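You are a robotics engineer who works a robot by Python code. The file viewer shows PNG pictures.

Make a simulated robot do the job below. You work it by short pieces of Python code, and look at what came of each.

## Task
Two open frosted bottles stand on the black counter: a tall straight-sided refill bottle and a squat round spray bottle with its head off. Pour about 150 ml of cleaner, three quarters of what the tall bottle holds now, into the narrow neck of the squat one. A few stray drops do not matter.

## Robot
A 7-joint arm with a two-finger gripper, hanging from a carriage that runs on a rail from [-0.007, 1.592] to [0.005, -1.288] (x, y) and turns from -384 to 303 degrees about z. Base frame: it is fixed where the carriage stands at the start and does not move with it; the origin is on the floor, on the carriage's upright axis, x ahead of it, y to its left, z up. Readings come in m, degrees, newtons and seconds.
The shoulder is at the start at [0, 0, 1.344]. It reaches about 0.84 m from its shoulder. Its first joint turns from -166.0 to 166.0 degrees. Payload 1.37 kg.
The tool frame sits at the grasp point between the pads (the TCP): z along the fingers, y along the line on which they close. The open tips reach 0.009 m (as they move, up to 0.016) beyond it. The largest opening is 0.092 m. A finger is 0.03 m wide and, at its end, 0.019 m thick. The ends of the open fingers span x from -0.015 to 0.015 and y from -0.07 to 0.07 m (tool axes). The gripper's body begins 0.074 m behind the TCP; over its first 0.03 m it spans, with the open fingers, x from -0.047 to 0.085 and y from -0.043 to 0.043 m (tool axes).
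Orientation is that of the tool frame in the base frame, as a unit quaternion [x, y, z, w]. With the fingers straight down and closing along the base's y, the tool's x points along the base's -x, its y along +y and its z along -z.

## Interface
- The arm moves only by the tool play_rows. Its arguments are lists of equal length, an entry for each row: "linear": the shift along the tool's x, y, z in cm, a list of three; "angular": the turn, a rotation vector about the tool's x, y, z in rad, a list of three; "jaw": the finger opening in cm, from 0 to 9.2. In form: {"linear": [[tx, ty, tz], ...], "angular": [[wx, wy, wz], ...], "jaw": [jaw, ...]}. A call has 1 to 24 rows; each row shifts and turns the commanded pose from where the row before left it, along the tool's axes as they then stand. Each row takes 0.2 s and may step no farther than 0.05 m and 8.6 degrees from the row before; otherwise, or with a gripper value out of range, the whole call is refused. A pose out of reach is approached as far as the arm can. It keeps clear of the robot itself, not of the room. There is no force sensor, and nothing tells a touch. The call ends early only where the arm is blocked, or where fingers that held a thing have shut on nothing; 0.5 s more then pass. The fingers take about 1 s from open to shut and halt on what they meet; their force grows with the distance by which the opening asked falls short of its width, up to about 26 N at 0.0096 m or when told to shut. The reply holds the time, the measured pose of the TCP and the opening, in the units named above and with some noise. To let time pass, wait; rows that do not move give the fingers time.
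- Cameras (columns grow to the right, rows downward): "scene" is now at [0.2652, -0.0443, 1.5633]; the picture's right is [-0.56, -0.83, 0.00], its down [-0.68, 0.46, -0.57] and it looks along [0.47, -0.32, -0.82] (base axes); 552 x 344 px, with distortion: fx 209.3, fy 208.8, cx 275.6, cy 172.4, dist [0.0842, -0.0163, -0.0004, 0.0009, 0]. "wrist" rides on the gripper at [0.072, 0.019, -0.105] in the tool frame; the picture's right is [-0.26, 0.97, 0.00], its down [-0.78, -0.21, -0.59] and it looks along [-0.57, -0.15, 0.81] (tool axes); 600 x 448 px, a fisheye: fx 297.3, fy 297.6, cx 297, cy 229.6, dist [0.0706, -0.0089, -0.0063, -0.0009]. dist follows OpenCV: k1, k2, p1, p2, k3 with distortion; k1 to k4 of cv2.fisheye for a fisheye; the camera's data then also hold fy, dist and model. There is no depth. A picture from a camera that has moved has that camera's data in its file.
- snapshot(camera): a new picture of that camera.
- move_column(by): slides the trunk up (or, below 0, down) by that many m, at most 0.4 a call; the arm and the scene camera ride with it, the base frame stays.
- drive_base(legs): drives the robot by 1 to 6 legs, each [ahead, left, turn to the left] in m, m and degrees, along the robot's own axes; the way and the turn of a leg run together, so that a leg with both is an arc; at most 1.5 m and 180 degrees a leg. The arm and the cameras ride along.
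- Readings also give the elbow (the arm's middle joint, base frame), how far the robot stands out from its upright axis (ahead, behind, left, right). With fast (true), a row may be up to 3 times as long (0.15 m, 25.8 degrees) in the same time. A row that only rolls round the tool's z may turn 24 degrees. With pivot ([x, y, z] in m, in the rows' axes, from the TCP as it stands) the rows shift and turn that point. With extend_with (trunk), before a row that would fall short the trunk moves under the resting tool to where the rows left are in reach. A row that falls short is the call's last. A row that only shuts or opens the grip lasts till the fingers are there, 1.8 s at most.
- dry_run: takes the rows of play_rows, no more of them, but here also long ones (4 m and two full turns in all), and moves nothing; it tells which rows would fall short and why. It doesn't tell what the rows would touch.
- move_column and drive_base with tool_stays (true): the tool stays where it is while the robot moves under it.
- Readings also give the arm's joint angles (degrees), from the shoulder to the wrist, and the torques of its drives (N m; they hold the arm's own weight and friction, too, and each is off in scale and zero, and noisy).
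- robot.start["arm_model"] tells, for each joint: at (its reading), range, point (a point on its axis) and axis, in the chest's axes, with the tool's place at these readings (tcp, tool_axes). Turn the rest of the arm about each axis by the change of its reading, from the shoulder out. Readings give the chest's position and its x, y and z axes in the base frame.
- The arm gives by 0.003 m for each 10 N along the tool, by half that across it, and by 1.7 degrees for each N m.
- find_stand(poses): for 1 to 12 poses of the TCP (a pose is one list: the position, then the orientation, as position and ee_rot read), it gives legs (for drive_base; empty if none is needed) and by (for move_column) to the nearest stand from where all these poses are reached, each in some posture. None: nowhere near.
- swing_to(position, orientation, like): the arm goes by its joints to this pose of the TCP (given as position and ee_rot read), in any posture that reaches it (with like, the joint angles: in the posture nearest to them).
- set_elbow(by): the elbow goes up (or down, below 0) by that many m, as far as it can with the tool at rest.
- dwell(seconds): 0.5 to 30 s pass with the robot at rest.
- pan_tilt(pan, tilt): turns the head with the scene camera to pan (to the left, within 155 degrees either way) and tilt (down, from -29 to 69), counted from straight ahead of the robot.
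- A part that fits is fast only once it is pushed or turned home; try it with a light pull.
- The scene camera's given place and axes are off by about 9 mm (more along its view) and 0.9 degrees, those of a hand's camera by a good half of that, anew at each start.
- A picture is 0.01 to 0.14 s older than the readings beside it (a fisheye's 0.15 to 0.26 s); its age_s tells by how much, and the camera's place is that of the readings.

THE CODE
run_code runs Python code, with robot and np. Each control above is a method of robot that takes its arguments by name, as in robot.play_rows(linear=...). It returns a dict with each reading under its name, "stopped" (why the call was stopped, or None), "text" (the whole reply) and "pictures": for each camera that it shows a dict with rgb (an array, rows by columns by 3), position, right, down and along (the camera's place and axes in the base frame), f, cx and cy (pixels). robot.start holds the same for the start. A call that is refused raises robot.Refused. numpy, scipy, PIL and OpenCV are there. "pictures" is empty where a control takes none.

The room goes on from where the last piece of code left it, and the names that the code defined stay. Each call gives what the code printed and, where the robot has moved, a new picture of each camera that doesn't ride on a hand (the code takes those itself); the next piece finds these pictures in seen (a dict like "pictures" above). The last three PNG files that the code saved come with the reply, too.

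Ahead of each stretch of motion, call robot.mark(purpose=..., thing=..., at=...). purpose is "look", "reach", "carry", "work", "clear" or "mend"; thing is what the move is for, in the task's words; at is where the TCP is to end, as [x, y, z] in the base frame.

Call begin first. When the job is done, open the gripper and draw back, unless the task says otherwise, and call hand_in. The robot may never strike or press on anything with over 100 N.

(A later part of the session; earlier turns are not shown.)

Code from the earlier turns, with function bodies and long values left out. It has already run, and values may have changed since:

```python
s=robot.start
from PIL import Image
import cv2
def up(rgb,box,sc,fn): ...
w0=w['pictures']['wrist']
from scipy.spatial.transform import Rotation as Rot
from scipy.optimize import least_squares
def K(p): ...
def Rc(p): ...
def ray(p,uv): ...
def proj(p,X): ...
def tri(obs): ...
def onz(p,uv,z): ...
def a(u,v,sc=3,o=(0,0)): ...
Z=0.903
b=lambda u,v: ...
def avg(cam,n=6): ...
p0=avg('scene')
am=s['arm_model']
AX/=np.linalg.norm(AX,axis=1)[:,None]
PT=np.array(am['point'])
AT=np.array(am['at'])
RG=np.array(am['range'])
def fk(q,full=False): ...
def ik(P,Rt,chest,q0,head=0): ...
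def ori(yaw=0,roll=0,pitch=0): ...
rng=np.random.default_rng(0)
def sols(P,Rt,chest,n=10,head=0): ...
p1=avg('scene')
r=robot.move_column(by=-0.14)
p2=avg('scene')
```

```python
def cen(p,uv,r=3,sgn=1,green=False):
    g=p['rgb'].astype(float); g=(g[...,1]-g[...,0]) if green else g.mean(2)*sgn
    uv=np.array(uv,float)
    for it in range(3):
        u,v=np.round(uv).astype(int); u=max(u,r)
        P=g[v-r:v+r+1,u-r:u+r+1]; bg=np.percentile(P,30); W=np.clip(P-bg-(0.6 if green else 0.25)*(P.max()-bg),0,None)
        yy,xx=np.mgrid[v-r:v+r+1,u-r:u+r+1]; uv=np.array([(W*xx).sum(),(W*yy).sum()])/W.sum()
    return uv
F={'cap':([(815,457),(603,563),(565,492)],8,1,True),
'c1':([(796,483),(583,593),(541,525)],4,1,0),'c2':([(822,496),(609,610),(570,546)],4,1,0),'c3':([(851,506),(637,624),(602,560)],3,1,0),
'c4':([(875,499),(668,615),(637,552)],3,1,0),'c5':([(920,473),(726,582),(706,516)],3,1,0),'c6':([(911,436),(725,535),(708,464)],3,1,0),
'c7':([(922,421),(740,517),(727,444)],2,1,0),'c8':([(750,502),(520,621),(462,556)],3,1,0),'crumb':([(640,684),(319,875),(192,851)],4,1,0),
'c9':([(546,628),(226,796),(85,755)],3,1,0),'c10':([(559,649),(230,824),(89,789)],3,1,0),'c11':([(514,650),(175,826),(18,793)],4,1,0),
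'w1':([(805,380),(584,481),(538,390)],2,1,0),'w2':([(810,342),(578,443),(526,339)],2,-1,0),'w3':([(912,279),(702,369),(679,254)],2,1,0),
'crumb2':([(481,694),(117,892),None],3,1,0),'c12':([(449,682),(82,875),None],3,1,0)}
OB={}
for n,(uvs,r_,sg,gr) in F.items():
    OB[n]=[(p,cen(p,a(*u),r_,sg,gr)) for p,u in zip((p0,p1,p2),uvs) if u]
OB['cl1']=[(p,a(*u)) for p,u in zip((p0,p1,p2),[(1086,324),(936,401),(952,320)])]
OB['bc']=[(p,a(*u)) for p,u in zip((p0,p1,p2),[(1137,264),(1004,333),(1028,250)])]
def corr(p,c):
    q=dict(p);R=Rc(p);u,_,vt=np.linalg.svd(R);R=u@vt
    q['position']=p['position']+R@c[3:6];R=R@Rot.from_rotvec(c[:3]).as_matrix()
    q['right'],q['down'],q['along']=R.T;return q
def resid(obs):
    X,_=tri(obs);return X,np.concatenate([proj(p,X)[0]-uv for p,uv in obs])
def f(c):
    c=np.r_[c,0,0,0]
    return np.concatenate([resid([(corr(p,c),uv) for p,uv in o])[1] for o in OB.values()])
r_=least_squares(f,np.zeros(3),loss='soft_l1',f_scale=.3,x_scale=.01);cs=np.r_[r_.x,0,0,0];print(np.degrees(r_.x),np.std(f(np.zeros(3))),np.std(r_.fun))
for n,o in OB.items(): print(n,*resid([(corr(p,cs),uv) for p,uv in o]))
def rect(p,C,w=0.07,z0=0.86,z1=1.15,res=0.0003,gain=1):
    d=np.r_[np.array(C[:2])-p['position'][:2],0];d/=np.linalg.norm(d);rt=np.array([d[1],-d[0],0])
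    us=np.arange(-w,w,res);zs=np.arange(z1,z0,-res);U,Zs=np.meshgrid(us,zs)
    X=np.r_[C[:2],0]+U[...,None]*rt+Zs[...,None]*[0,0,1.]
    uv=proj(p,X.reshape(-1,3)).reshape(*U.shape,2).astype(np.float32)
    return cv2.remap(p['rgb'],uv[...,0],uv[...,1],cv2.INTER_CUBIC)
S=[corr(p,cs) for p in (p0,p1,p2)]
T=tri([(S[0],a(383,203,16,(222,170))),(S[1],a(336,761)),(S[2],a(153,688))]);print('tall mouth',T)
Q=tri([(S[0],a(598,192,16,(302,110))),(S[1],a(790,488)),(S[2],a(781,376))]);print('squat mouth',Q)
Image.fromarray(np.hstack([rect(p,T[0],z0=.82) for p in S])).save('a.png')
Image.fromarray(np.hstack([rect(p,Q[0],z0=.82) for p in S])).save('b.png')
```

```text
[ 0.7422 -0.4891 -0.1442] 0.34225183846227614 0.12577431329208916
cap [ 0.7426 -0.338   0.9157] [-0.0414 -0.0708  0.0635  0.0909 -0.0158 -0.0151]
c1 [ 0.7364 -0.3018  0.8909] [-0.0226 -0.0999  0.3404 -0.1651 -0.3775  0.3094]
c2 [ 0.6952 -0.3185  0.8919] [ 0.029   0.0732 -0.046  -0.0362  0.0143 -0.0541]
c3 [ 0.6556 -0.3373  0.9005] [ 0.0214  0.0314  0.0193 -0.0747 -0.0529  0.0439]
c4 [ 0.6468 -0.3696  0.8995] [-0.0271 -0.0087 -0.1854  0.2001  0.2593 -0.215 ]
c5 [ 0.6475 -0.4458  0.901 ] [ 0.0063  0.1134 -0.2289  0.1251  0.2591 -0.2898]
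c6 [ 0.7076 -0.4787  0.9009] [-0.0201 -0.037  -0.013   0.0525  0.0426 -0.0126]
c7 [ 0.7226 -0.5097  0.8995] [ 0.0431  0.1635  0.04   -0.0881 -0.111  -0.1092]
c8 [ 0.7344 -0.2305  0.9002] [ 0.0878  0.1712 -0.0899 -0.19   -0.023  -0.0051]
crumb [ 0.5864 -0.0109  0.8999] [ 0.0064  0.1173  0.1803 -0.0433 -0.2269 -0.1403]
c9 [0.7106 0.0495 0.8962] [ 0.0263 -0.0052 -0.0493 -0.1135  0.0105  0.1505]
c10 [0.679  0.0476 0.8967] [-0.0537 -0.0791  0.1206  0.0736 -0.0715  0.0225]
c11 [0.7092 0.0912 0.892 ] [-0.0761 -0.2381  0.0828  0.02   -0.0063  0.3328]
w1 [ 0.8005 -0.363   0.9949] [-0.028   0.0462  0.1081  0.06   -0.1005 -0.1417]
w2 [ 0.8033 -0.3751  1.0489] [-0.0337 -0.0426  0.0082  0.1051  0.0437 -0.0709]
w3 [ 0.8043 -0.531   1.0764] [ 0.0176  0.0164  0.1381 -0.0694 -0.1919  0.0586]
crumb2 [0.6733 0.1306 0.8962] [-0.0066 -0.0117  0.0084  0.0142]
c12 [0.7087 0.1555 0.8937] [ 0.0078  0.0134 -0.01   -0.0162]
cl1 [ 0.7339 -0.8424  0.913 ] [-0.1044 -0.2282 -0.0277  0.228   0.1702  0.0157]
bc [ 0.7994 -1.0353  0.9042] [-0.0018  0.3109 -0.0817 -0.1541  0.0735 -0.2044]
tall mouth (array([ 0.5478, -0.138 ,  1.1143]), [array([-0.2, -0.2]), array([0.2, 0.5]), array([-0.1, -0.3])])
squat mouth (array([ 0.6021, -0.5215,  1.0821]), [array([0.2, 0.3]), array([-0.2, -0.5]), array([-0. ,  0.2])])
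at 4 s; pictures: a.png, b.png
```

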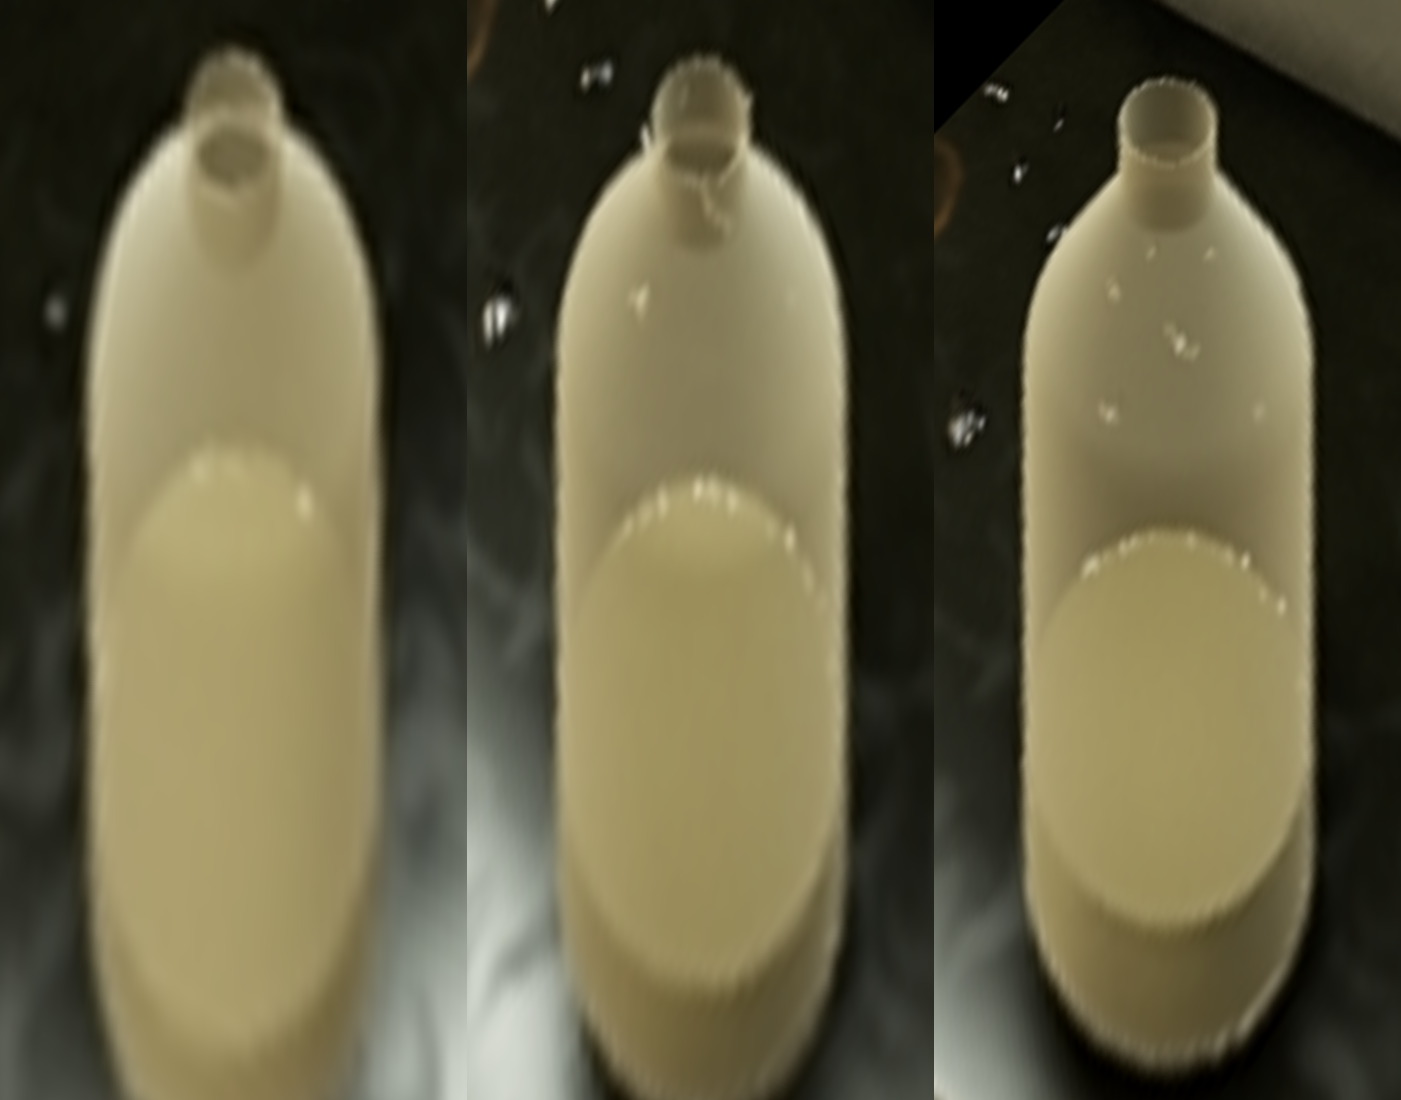

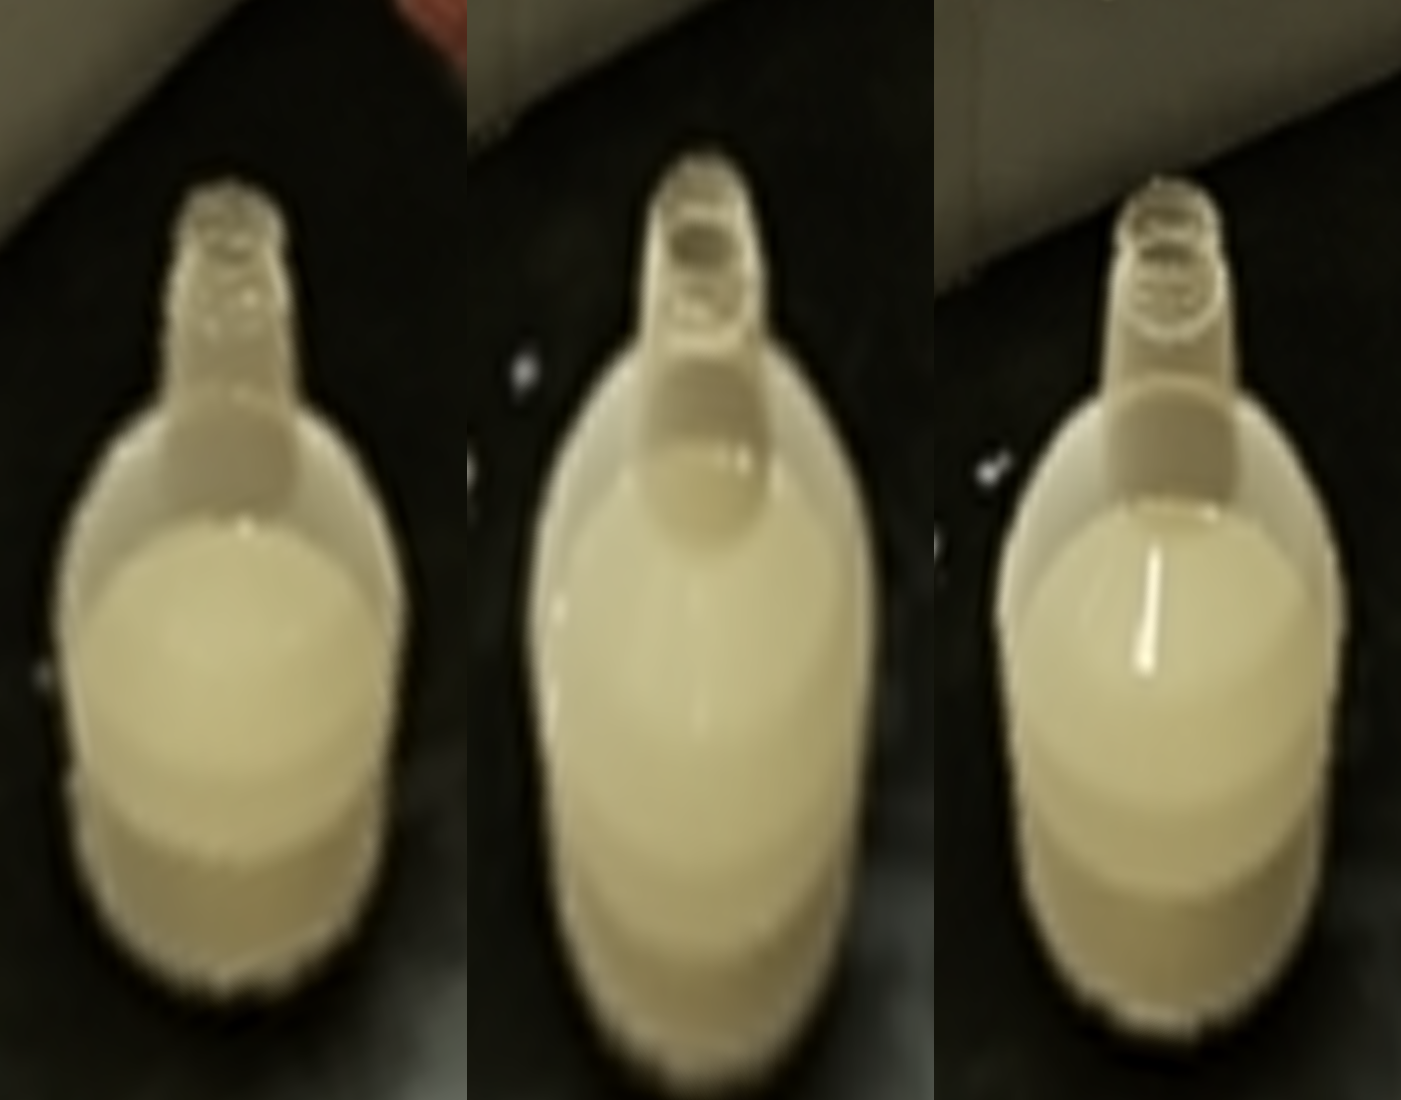

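```python
chest=np.array([0.0006,-0.2995,1.2055])
YG=35
Tc=np.array([0.545,-0.137,1.028])
Rg=ori(YG)
q=np.array([0,-30,50,90,55,-35,130.])
for nm,P,Rt in [('pre',Tc-0.10*Rg[:,2],Rg),('grasp',Tc+0.012*Rg[:,2],Rg),('lift',Tc+[0,0,0.06],Rg),('mid',(0.49,-0.40,1.10),ori(15)),('mid2',(0.49,-0.53,1.11),ori(5)),('side',(0.60,-0.64,1.10),ori(0,-30)),('p70',(0.612,-0.61,1.10),ori(0,-70)),('pour',(0.612,-0.605,1.135),ori(0,-110))]:
    q,e=ik(P,Rt,chest,q);print(nm,q.round(0),round(e,4))
    if nm=='pre':qpre=q.copy()
qn=np.array(r['joint angles'])
for t in np.linspace(0,1,11):
    P,Rt,pts=fk(qn+(qpre-qn)*t,True);print(round(t,1),P+chest,Rt[:,2],pts[5]+chest)
```

```text
pre [ -4. -34.  50. 107.  48. -44. 141.] 0.0001
grasp [-13. -22.  66.  71.  44. -33. 141.] 0.0001
lift [-13. -21.  67.  79.  35. -41. 152.] 0.0001
mid [ 23. -28.  63.  98.  49. -55. 147.] 0.0001
mid2 [ 38. -18.  66.  84.  54. -57. 143.] 0.0001
side [ 39.  19.  53.  47.  60. -46. 100.] 0.0
p70 [ 34.  17.  48.  56.  53. -45.  66.] 0.0
pour [ 34.  19.  48.  59.  49. -47.  32.] 0.0
0.0 [ 0.2173 -0.5936  0.8616] [ 0.0001 -0.0002 -1.    ] [ 0.2172 -0.5935  1.0846]
0.1 [ 0.2709 -0.5758  0.8561] [ 0.1555 -0.0244 -0.9875] [ 0.2362 -0.5703  1.0764]
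0.2 [ 0.3222 -0.5489  0.8567] [ 0.3116 -0.0154 -0.9501] [ 0.2527 -0.5455  1.0685]
0.3 [ 0.369  -0.5138  0.8631] [ 0.4589  0.0241 -0.8882] [ 0.2666 -0.5192  1.0612]
0.4 [ 0.409  -0.4719  0.8752] [ 0.5888  0.0888 -0.8034] [ 0.2777 -0.4918  1.0544]
0.5 [ 0.4408 -0.4252  0.8925] [ 0.695   0.1718 -0.6982] [ 0.2858 -0.4635  1.0482]
0.6 [ 0.4635 -0.3757  0.9143] [ 0.7736  0.2647 -0.5757] [ 0.2909 -0.4348  1.0427]
0.7 [ 0.4765 -0.3258  0.9397] [ 0.823   0.3591 -0.44  ] [ 0.2929 -0.4059  1.0378]
0.8 [ 0.4802 -0.2777  0.9678] [ 0.8445  0.4466 -0.2956] [ 0.2918 -0.3773  1.0337]
0.9 [ 0.4753 -0.2334  0.9976] [ 0.8414  0.52   -0.1472] [ 0.2876 -0.3493  1.0304]
1.0 [ 0.4631 -0.1944  1.028 ] [0.8191 0.5736 0.0001] [ 0.2804 -0.3223  1.028 ]
at 4 s; pictures: none, as the robot has not moved
```

```python
def pose(r): return np.array(r['position']),Rot.from_quat(r['ee_rot']).as_matrix()
def meas(n=6):
    rs=[robot.snapshot(camera='wrist') for i in range(n)]
    return rs
def rows(P0,R0,poses,jaw):
    L=[];A=[]
    for P,R in poses:
        L.append((R0.T@(P-P0)*100).tolist());A.append(Rot.from_matrix(R0.T@R).as_rotvec().tolist());P0,R0=P,R
    return dict(linear=L,angular=A,jaw=[float(j) for j in np.broadcast_to(jaw,len(L))])
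def ease(n,k=0.25):
    t=(np.arange(n)+.5)/n;v=np.minimum(1,np.minimum(t,1-t)/k+0.1);return np.cumsum(v)/v.sum()
sn=robot.snapshot(camera='wrist');print(sn['text'])
Pc,Rcm=pose(r)
path=[]
for t in ease(24,0.08):
    P,Rt=fk(qn+(qpre-qn)*t);P=P+chest+np.sin(np.pi*t)*np.array([-0.04,0,0.06]);path.append((P,Rt))
rw=rows(Pc,Rcm,path,9.2)
print(np.degrees(np.linalg.norm(rw['angular'],axis=1)).round(1),np.linalg.norm(rw['linear'],axis=1).round(1))
body=np.array([[x,y,0.012] for x in(-.015,.015) for y in(-.07,.07)]+[[x,y,z] for x in(-.05,.1) for y in(-.05,.05) for z in(-.074,-.14)])
def clr(P,R):
    B=P+body@R.T;return np.hypot(np.maximum(0.45-B[:,0],0),np.maximum(B[:,2]-0.905,0)).min()
print([round(clr(*x),3) for x in path])
print(robot.dry_run(**rw)['text'])
```

```text
taken
[ 2.3  5.9  6.7  6.9  7.   7.1  7.3  7.5  7.6  7.8  8.   8.2  8.4  8.6  8.8  8.9  9.1  9.3  9.5  9.7  9.9 10.1  9.   3.7] [0.7 1.8 2.1 2.2 2.3 2.4 2.5 2.5 2.6 2.6 2.6 2.6 2.6 2.6 2.5 2.5 2.4 2.3 2.2 2.1 2.  1.9 1.6 0.6]
[np.float64(0.179), np.float64(0.166), np.float64(0.153), np.float64(0.136), np.float64(0.113), np.float64(0.091), np.float64(0.071), np.float64(0.059), np.float64(0.057), np.float64(0.063), np.float64(0.072), np.float64(0.078), np.float64(0.066), np.float64(0.055), np.float64(0.045), np.float64(0.038), np.float64(0.035), np.float64(0.037), np.float64(0.046), np.float64(0.058), np.float64(0.072), np.float64(0.086), np.float64(0.078), np.float64(0.075)]
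every row is in reach
at 4 s; pictures: scene
```

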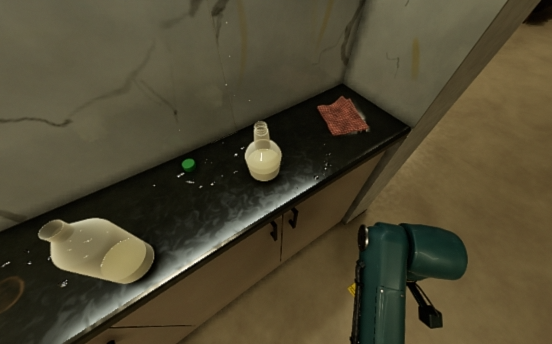

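```python
def pth(t):
    P,Rt=fk(qn+(qpre-qn)*t);return P+chest+np.sin(np.pi*t)*np.array([-0.05,0,0.075]),Rt
ts=np.linspace(0,1,201);pp=[pth(t) for t in ts]
arc=np.r_[0,np.cumsum([Rot.from_matrix(pp[i][1].T@pp[i+1][1]).magnitude() for i in range(200)])]
wts=np.r_[.55,np.ones(22),.5];path=[pth(t) for t in np.interp(np.cumsum(wts)/wts.sum()*arc[-1],arc,ts)]
path[-1]=(Tc-0.10*Rg[:,2],Rg)
rw=rows(Pc,Rcm,path,9.2)
print(np.degrees(np.linalg.norm(rw['angular'],axis=1)).max(),min(clr(*x) for x in path))
d=robot.dry_run(**rw);print(d['text'])
w2=avg('wrist')
if 'every row' in d['text']:
    r=robot.play_rows(**rw);print(r['text']);Pc,Rcm=path[-1];print(Pc,Rot.from_matrix(Rcm).as_quat())
    import time;time.sleep(0.4)
    w3=avg('wrist');p3=avg('scene');r3=r
    up(w3['rgb'],(0,0,600,448),2,'a.png');up(p3['rgb'],(0,0,552,344),3,'b.png')
```

```text
8.129759507507375 0.047735906999741416
every row is in reach
time: 9.4
position: [0.4602, -0.1922, 1.0266]
ee_rot: [0.674, 0.213, 0.674, -0.213]
width: 0.0916
joint angles: [-2.6, -50.4, 75.0, 90.9, 56.0, -40.3, 131.4]
joint torques: [0.61, 4.85, 12.31, 8.58, 0.35, 0.88, 0.03]
elbow: [-0.0222, -0.3018, 0.9771]
joints allow a turn about the tool's z of: [50.0, -320.0]
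trunk travel left (down, up): [-0.243, 0.417]
robot x, y, heading: [0.0017, -0.2985, -0.2]
stands out: [0.505, 0.191, 0.167, 0.138]
chest position: [0.0001, -0.2986, 1.2057]
chest axes: [[1.0, 0.0, -0.0001], [0.0, 1.0, 0.0], [0.0001, 0.0, 1.0]]
head pan, tilt: [-34.2, 55.5]
[ 0.4631 -0.1944  1.028 ] [ 0.6744  0.2126  0.6744 -0.2126]
at 9 s; pictures: scene, a.png, b.png
```

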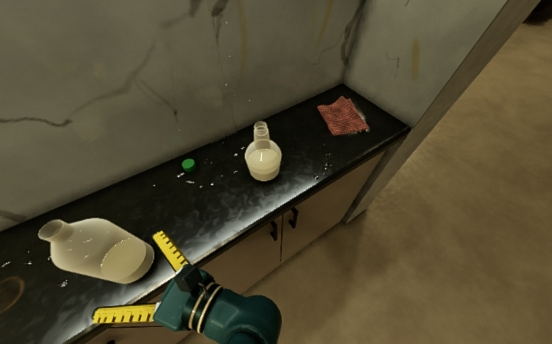

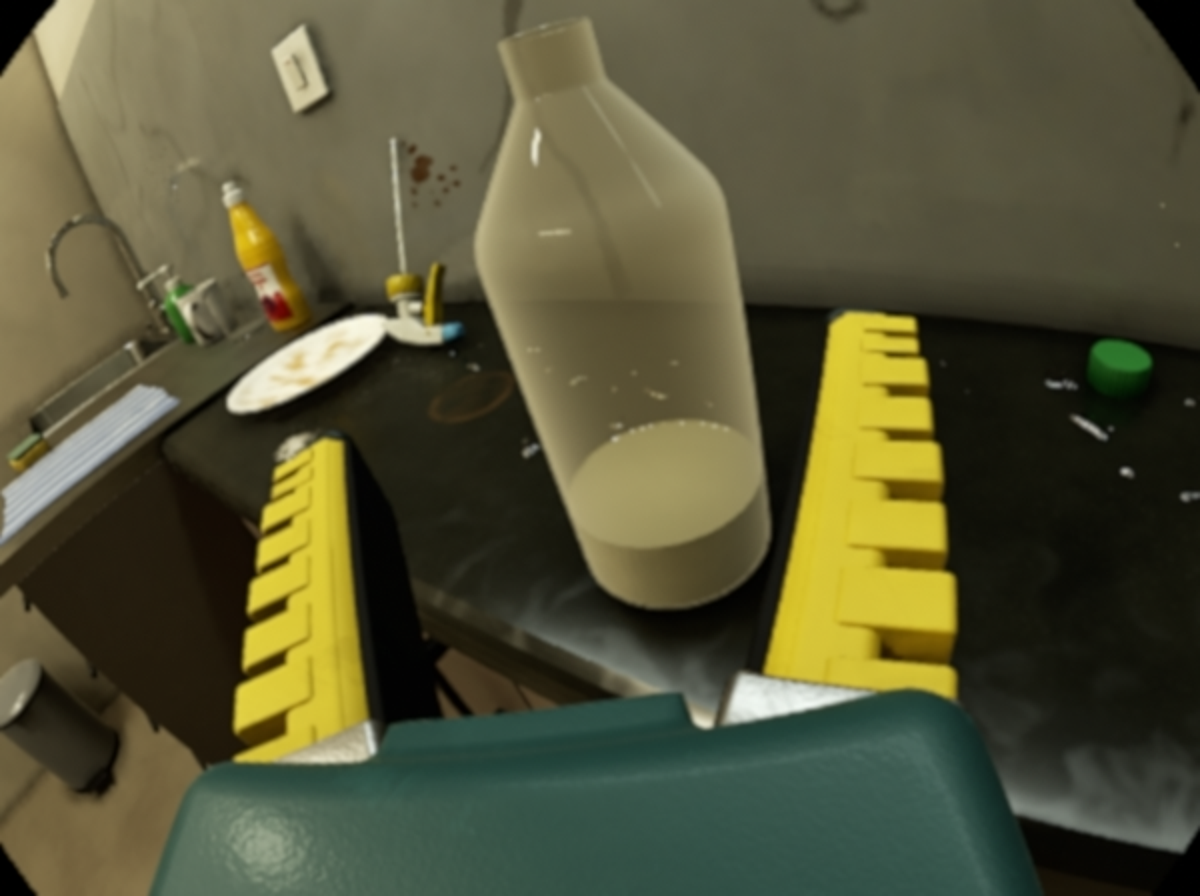

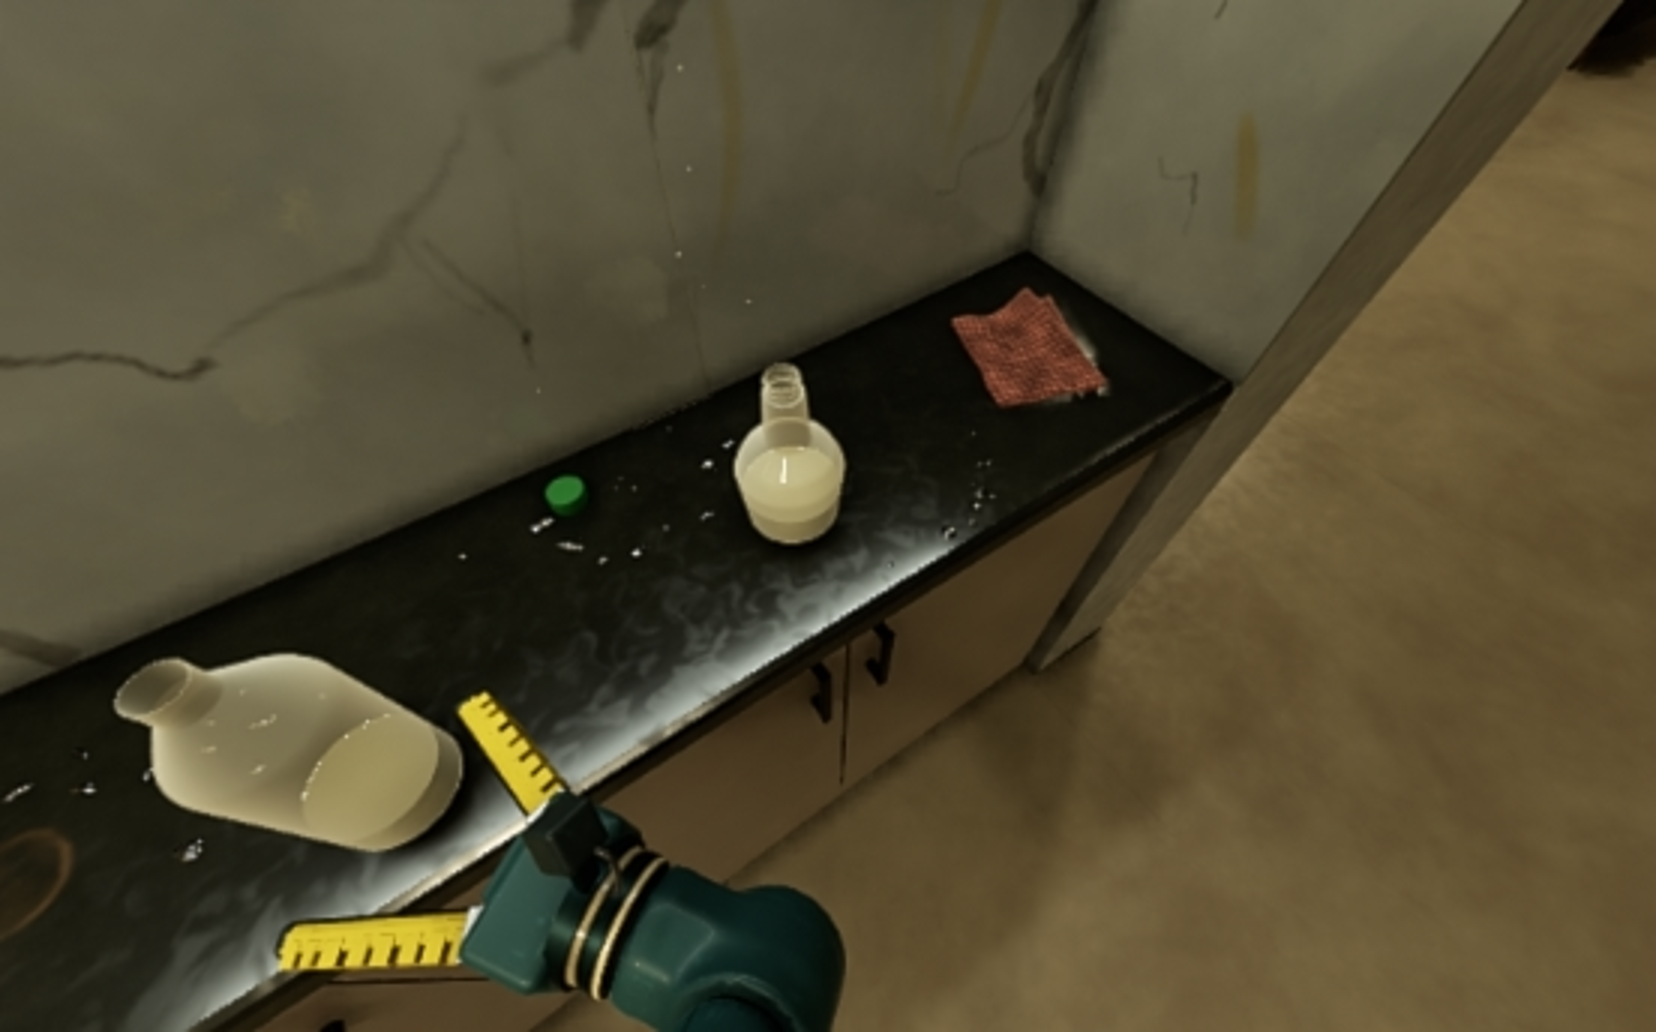

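```python
up(p3['rgb'],(80,220,210,335),10,'a.png')
g=(255*(w3['rgb']/255.)**0.55).astype(np.uint8)
g0=(255*(w2['rgb']/255.)**0.55).astype(np.uint8)
up(g0,(100,140,500,400),4,'b.png')
Image.fromarray(rect(w3,(0.545,-0.137),w=0.07,z0=.86,z1=1.13,res=0.00025)).save('c.png')
print(w3['position'],w3['right'],w3['down'],w3['along'])
for i in range(4):
    x=robot.snapshot(camera='wrist');print(x.keys(),x['pictures']['wrist']['position'])
```

```text
[ 0.3851 -0.2687  1.099 ] [ 0.5546 -0.7903 -0.2606] [-0.6028 -0.1656 -0.7805] [ 0.5737  0.5899 -0.5682]
dict_keys(['stopped', 'text', 'taken', 'pictures']) [ 0.3851 -0.2687  1.099 ]
dict_keys(['stopped', 'text', 'taken', 'pictures']) [ 0.3851 -0.2687  1.099 ]
dict_keys(['stopped', 'text', 'taken', 'pictures']) [ 0.3851 -0.2687  1.099 ]
dict_keys(['stopped', 'text', 'taken', 'pictures']) [ 0.3851 -0.2687  1.099 ]
at 9 s; pictures: a.png, b.png, c.png
```

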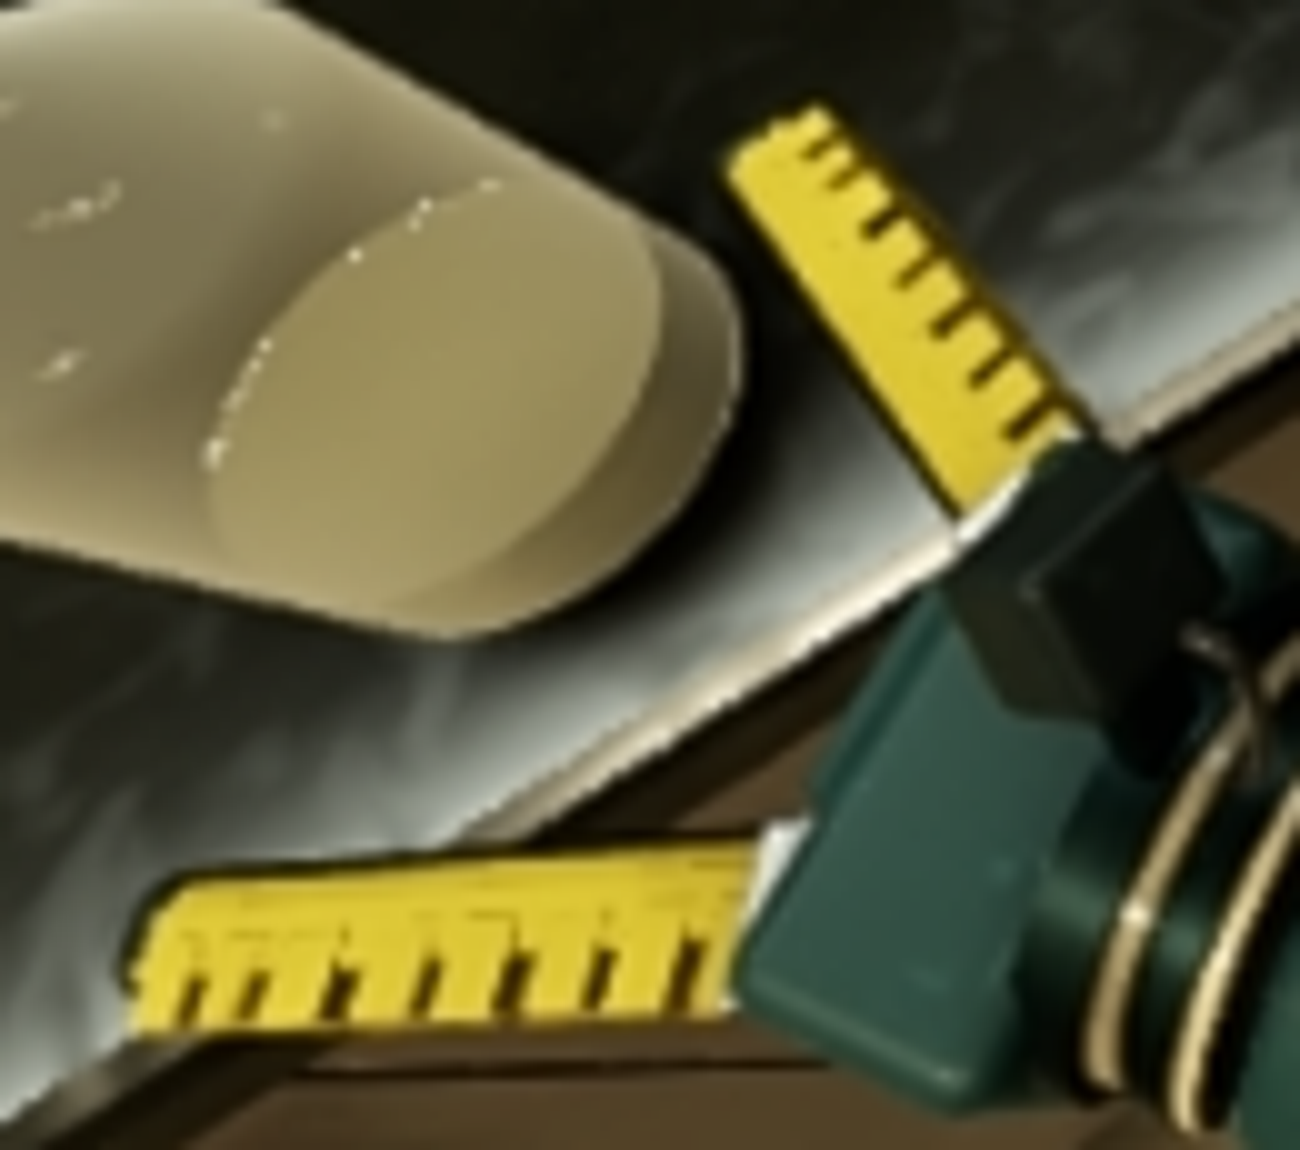

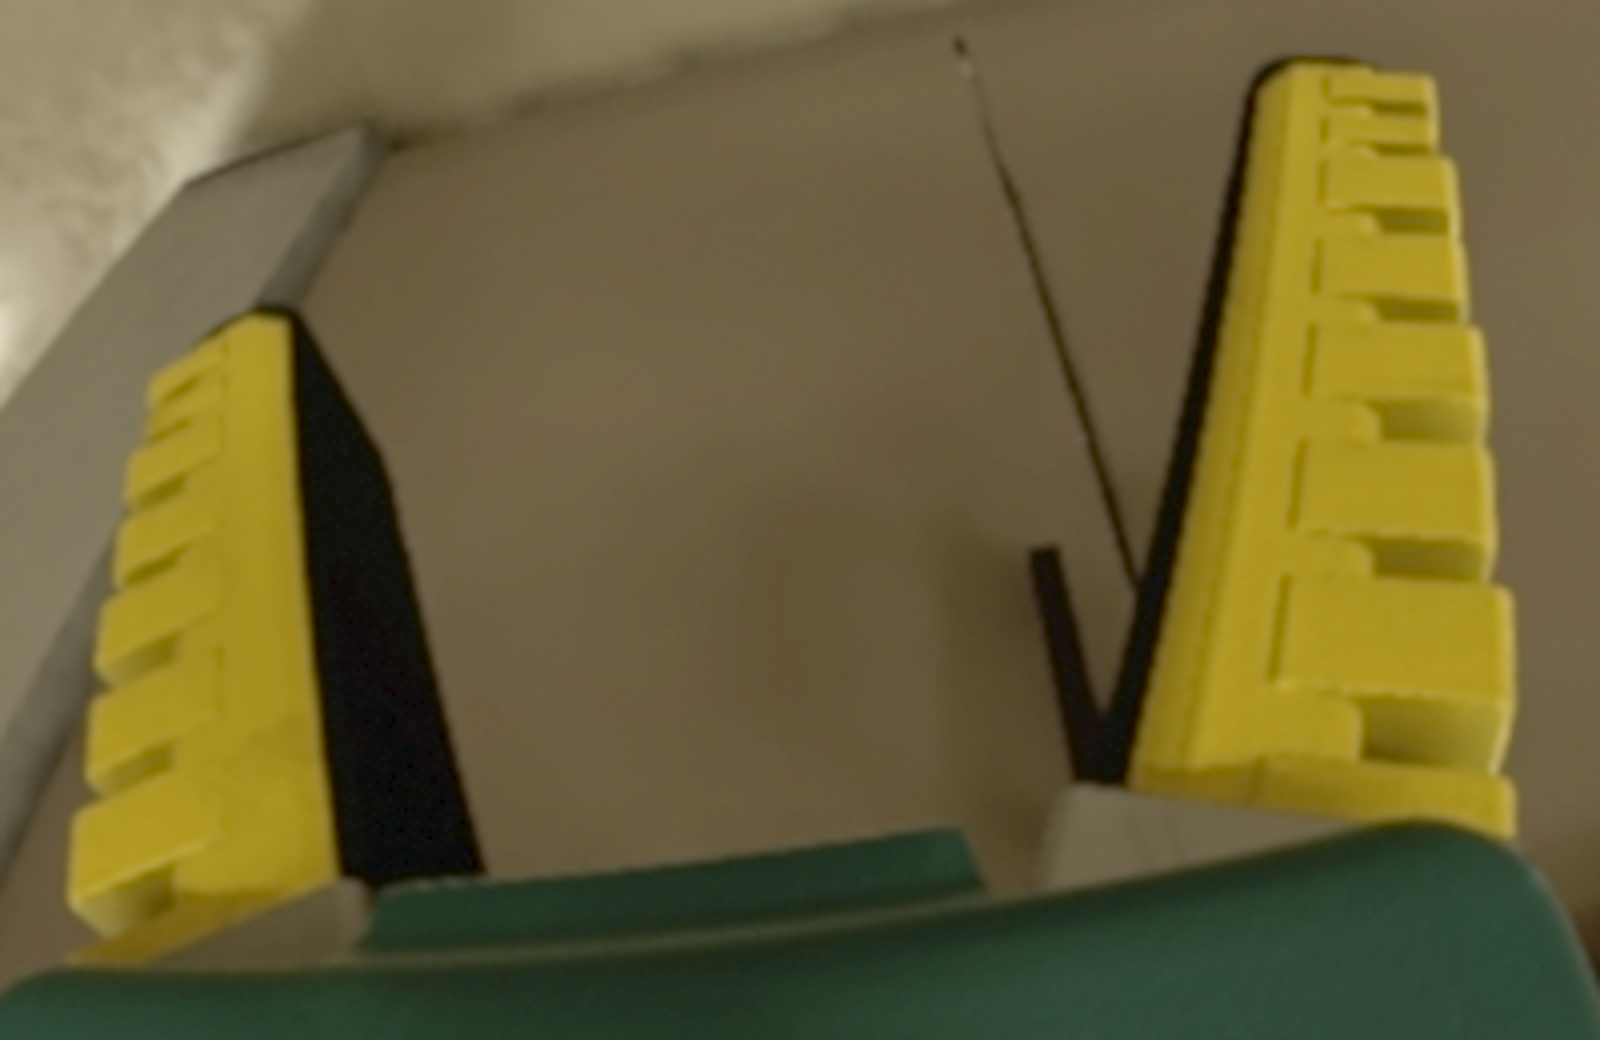

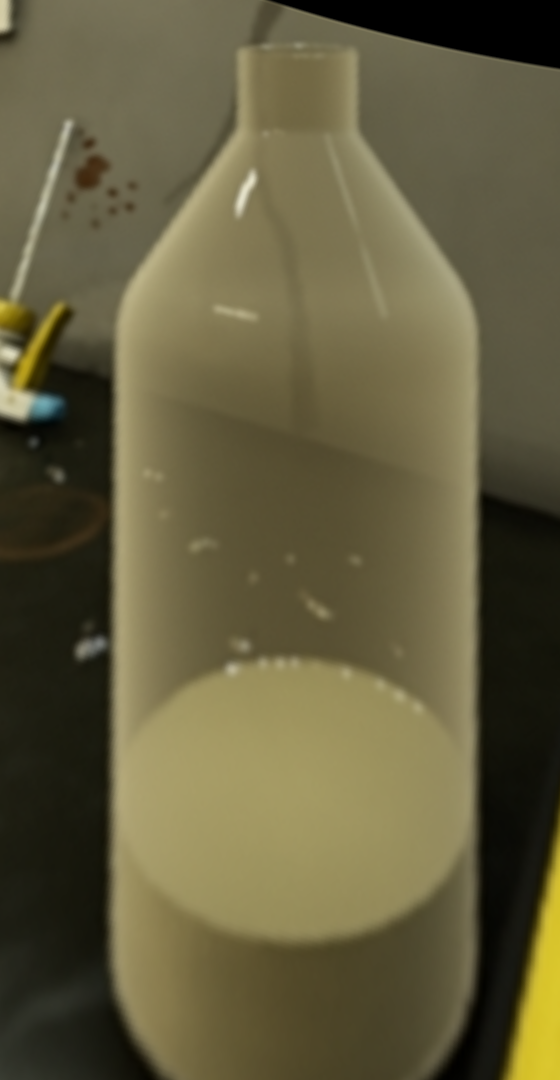

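```python
P3,R3=pose(r3)
print('cam in tool',R3.T@(w3['position']-P3),R3.T@Rc(w3))
P0_,R0_=pose(s);print(R0_.T@(w0['position']-P0_),R0_.T@Rc(w0))
def plane(p,O,eu,ev,nu,nv,res,gam=1):
    U,V=np.meshgrid(np.arange(nu)*res,np.arange(nv)*res)
    X=np.array(O)+U[...,None]*eu+V[...,None]*ev
    uv=proj(p,X.reshape(-1,3)).reshape(nv,nu,2).astype(np.float32)
    return (255*(cv2.remap(p['rgb'],uv[...,0],uv[...,1],cv2.INTER_CUBIC)/255.)**gam).astype(np.uint8)
def fingerview(p,P,R):
    im=plane(p,P+R@[0.015,-0.1,0.03],R[:,1],-R[:,2],1000,550,0.0002,0.7)
    for y in range(0,1000,50): cv2.line(im,(y,0),(y,8 if y!=500 else 550),(255,0,0),1)
    cv2.line(im,(0,150),(1000,150),(255,0,0),1)
    return im
w3b=dict(w3);w3b['rgb']=w2['rgb']
Image.fromarray(np.vstack([fingerview(w3b,P3,R3),fingerview(corr(p3,cs),P3,R3)])).save('a.png')
up(g,(220,150,600,270),4,'b.png')
up(w2['rgb'],(0,0,600,448),2,'c.png')
for n,o in OB.items():
    X=resid([(corr(p,cs),uv) for p,uv in o])[0];print(n,proj(w3,X)[0]*2+.5,proj(w0,X)[0]*2+.5)
```

```text
cam in tool [ 0.0724  0.0195 -0.1054] [[-0.2606 -0.7805 -0.5682]
 [ 0.9655 -0.2109 -0.1531]
 [-0.0003 -0.5885  0.8085]]
[ 0.0702  0.018  -0.1046] [[-0.26   -0.7801 -0.5691]
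 [ 0.9656 -0.2077 -0.1563]
 [ 0.0037 -0.5902  0.8073]]
cap [1113.0846  354.4571] [695.3844 843.1092]
c1 [1049.4596  387.1526] [729.1272 811.9095]
c2 [1078.0567  428.5817] [707.3064 801.0346]
c3 [1118.2065  466.3656] [681.2946 797.4649]
c4 [1178.5559  490.7522] [642.4745 797.5591]
c5 [1306.2036  513.9561] [557.9447 807.8658]
c6 [1324.6147  450.3864] [544.8145 831.6009]
c7 [1353.851   445.8505] [520.5933 836.5487]
c8 [938.4959 361.0297] [803.7971 807.0627]
crumb [531.8614 446.2508] [1062.4248  670.2383]
c9 [572.7154 350.5534] [1073.7246  718.0224]
c10 [551.4991 369.6152] [1082.7744  702.9221]
c11 [536.6454 353.1208] [1105.806   700.8428]
w1 [1155.5558  199.9844] [684.2618 935.638 ]
w2 [1177.7176  113.1418] [675.5236 989.8363]
w3 [1379.1575  122.0674] [ 519.6864 1018.9926]
crumb2 [477.9242 367.2198] [1150.6477  672.3807]
c12 [486.4187 348.5736] [1154.1932  681.8273]
cl1 [1525.4011  499.8033] [270.3945 843.9176]
bc [1521.3649  490.264 ] [204.2642 843.2697]
at 9 s; pictures: a.png, b.png, c.png
```

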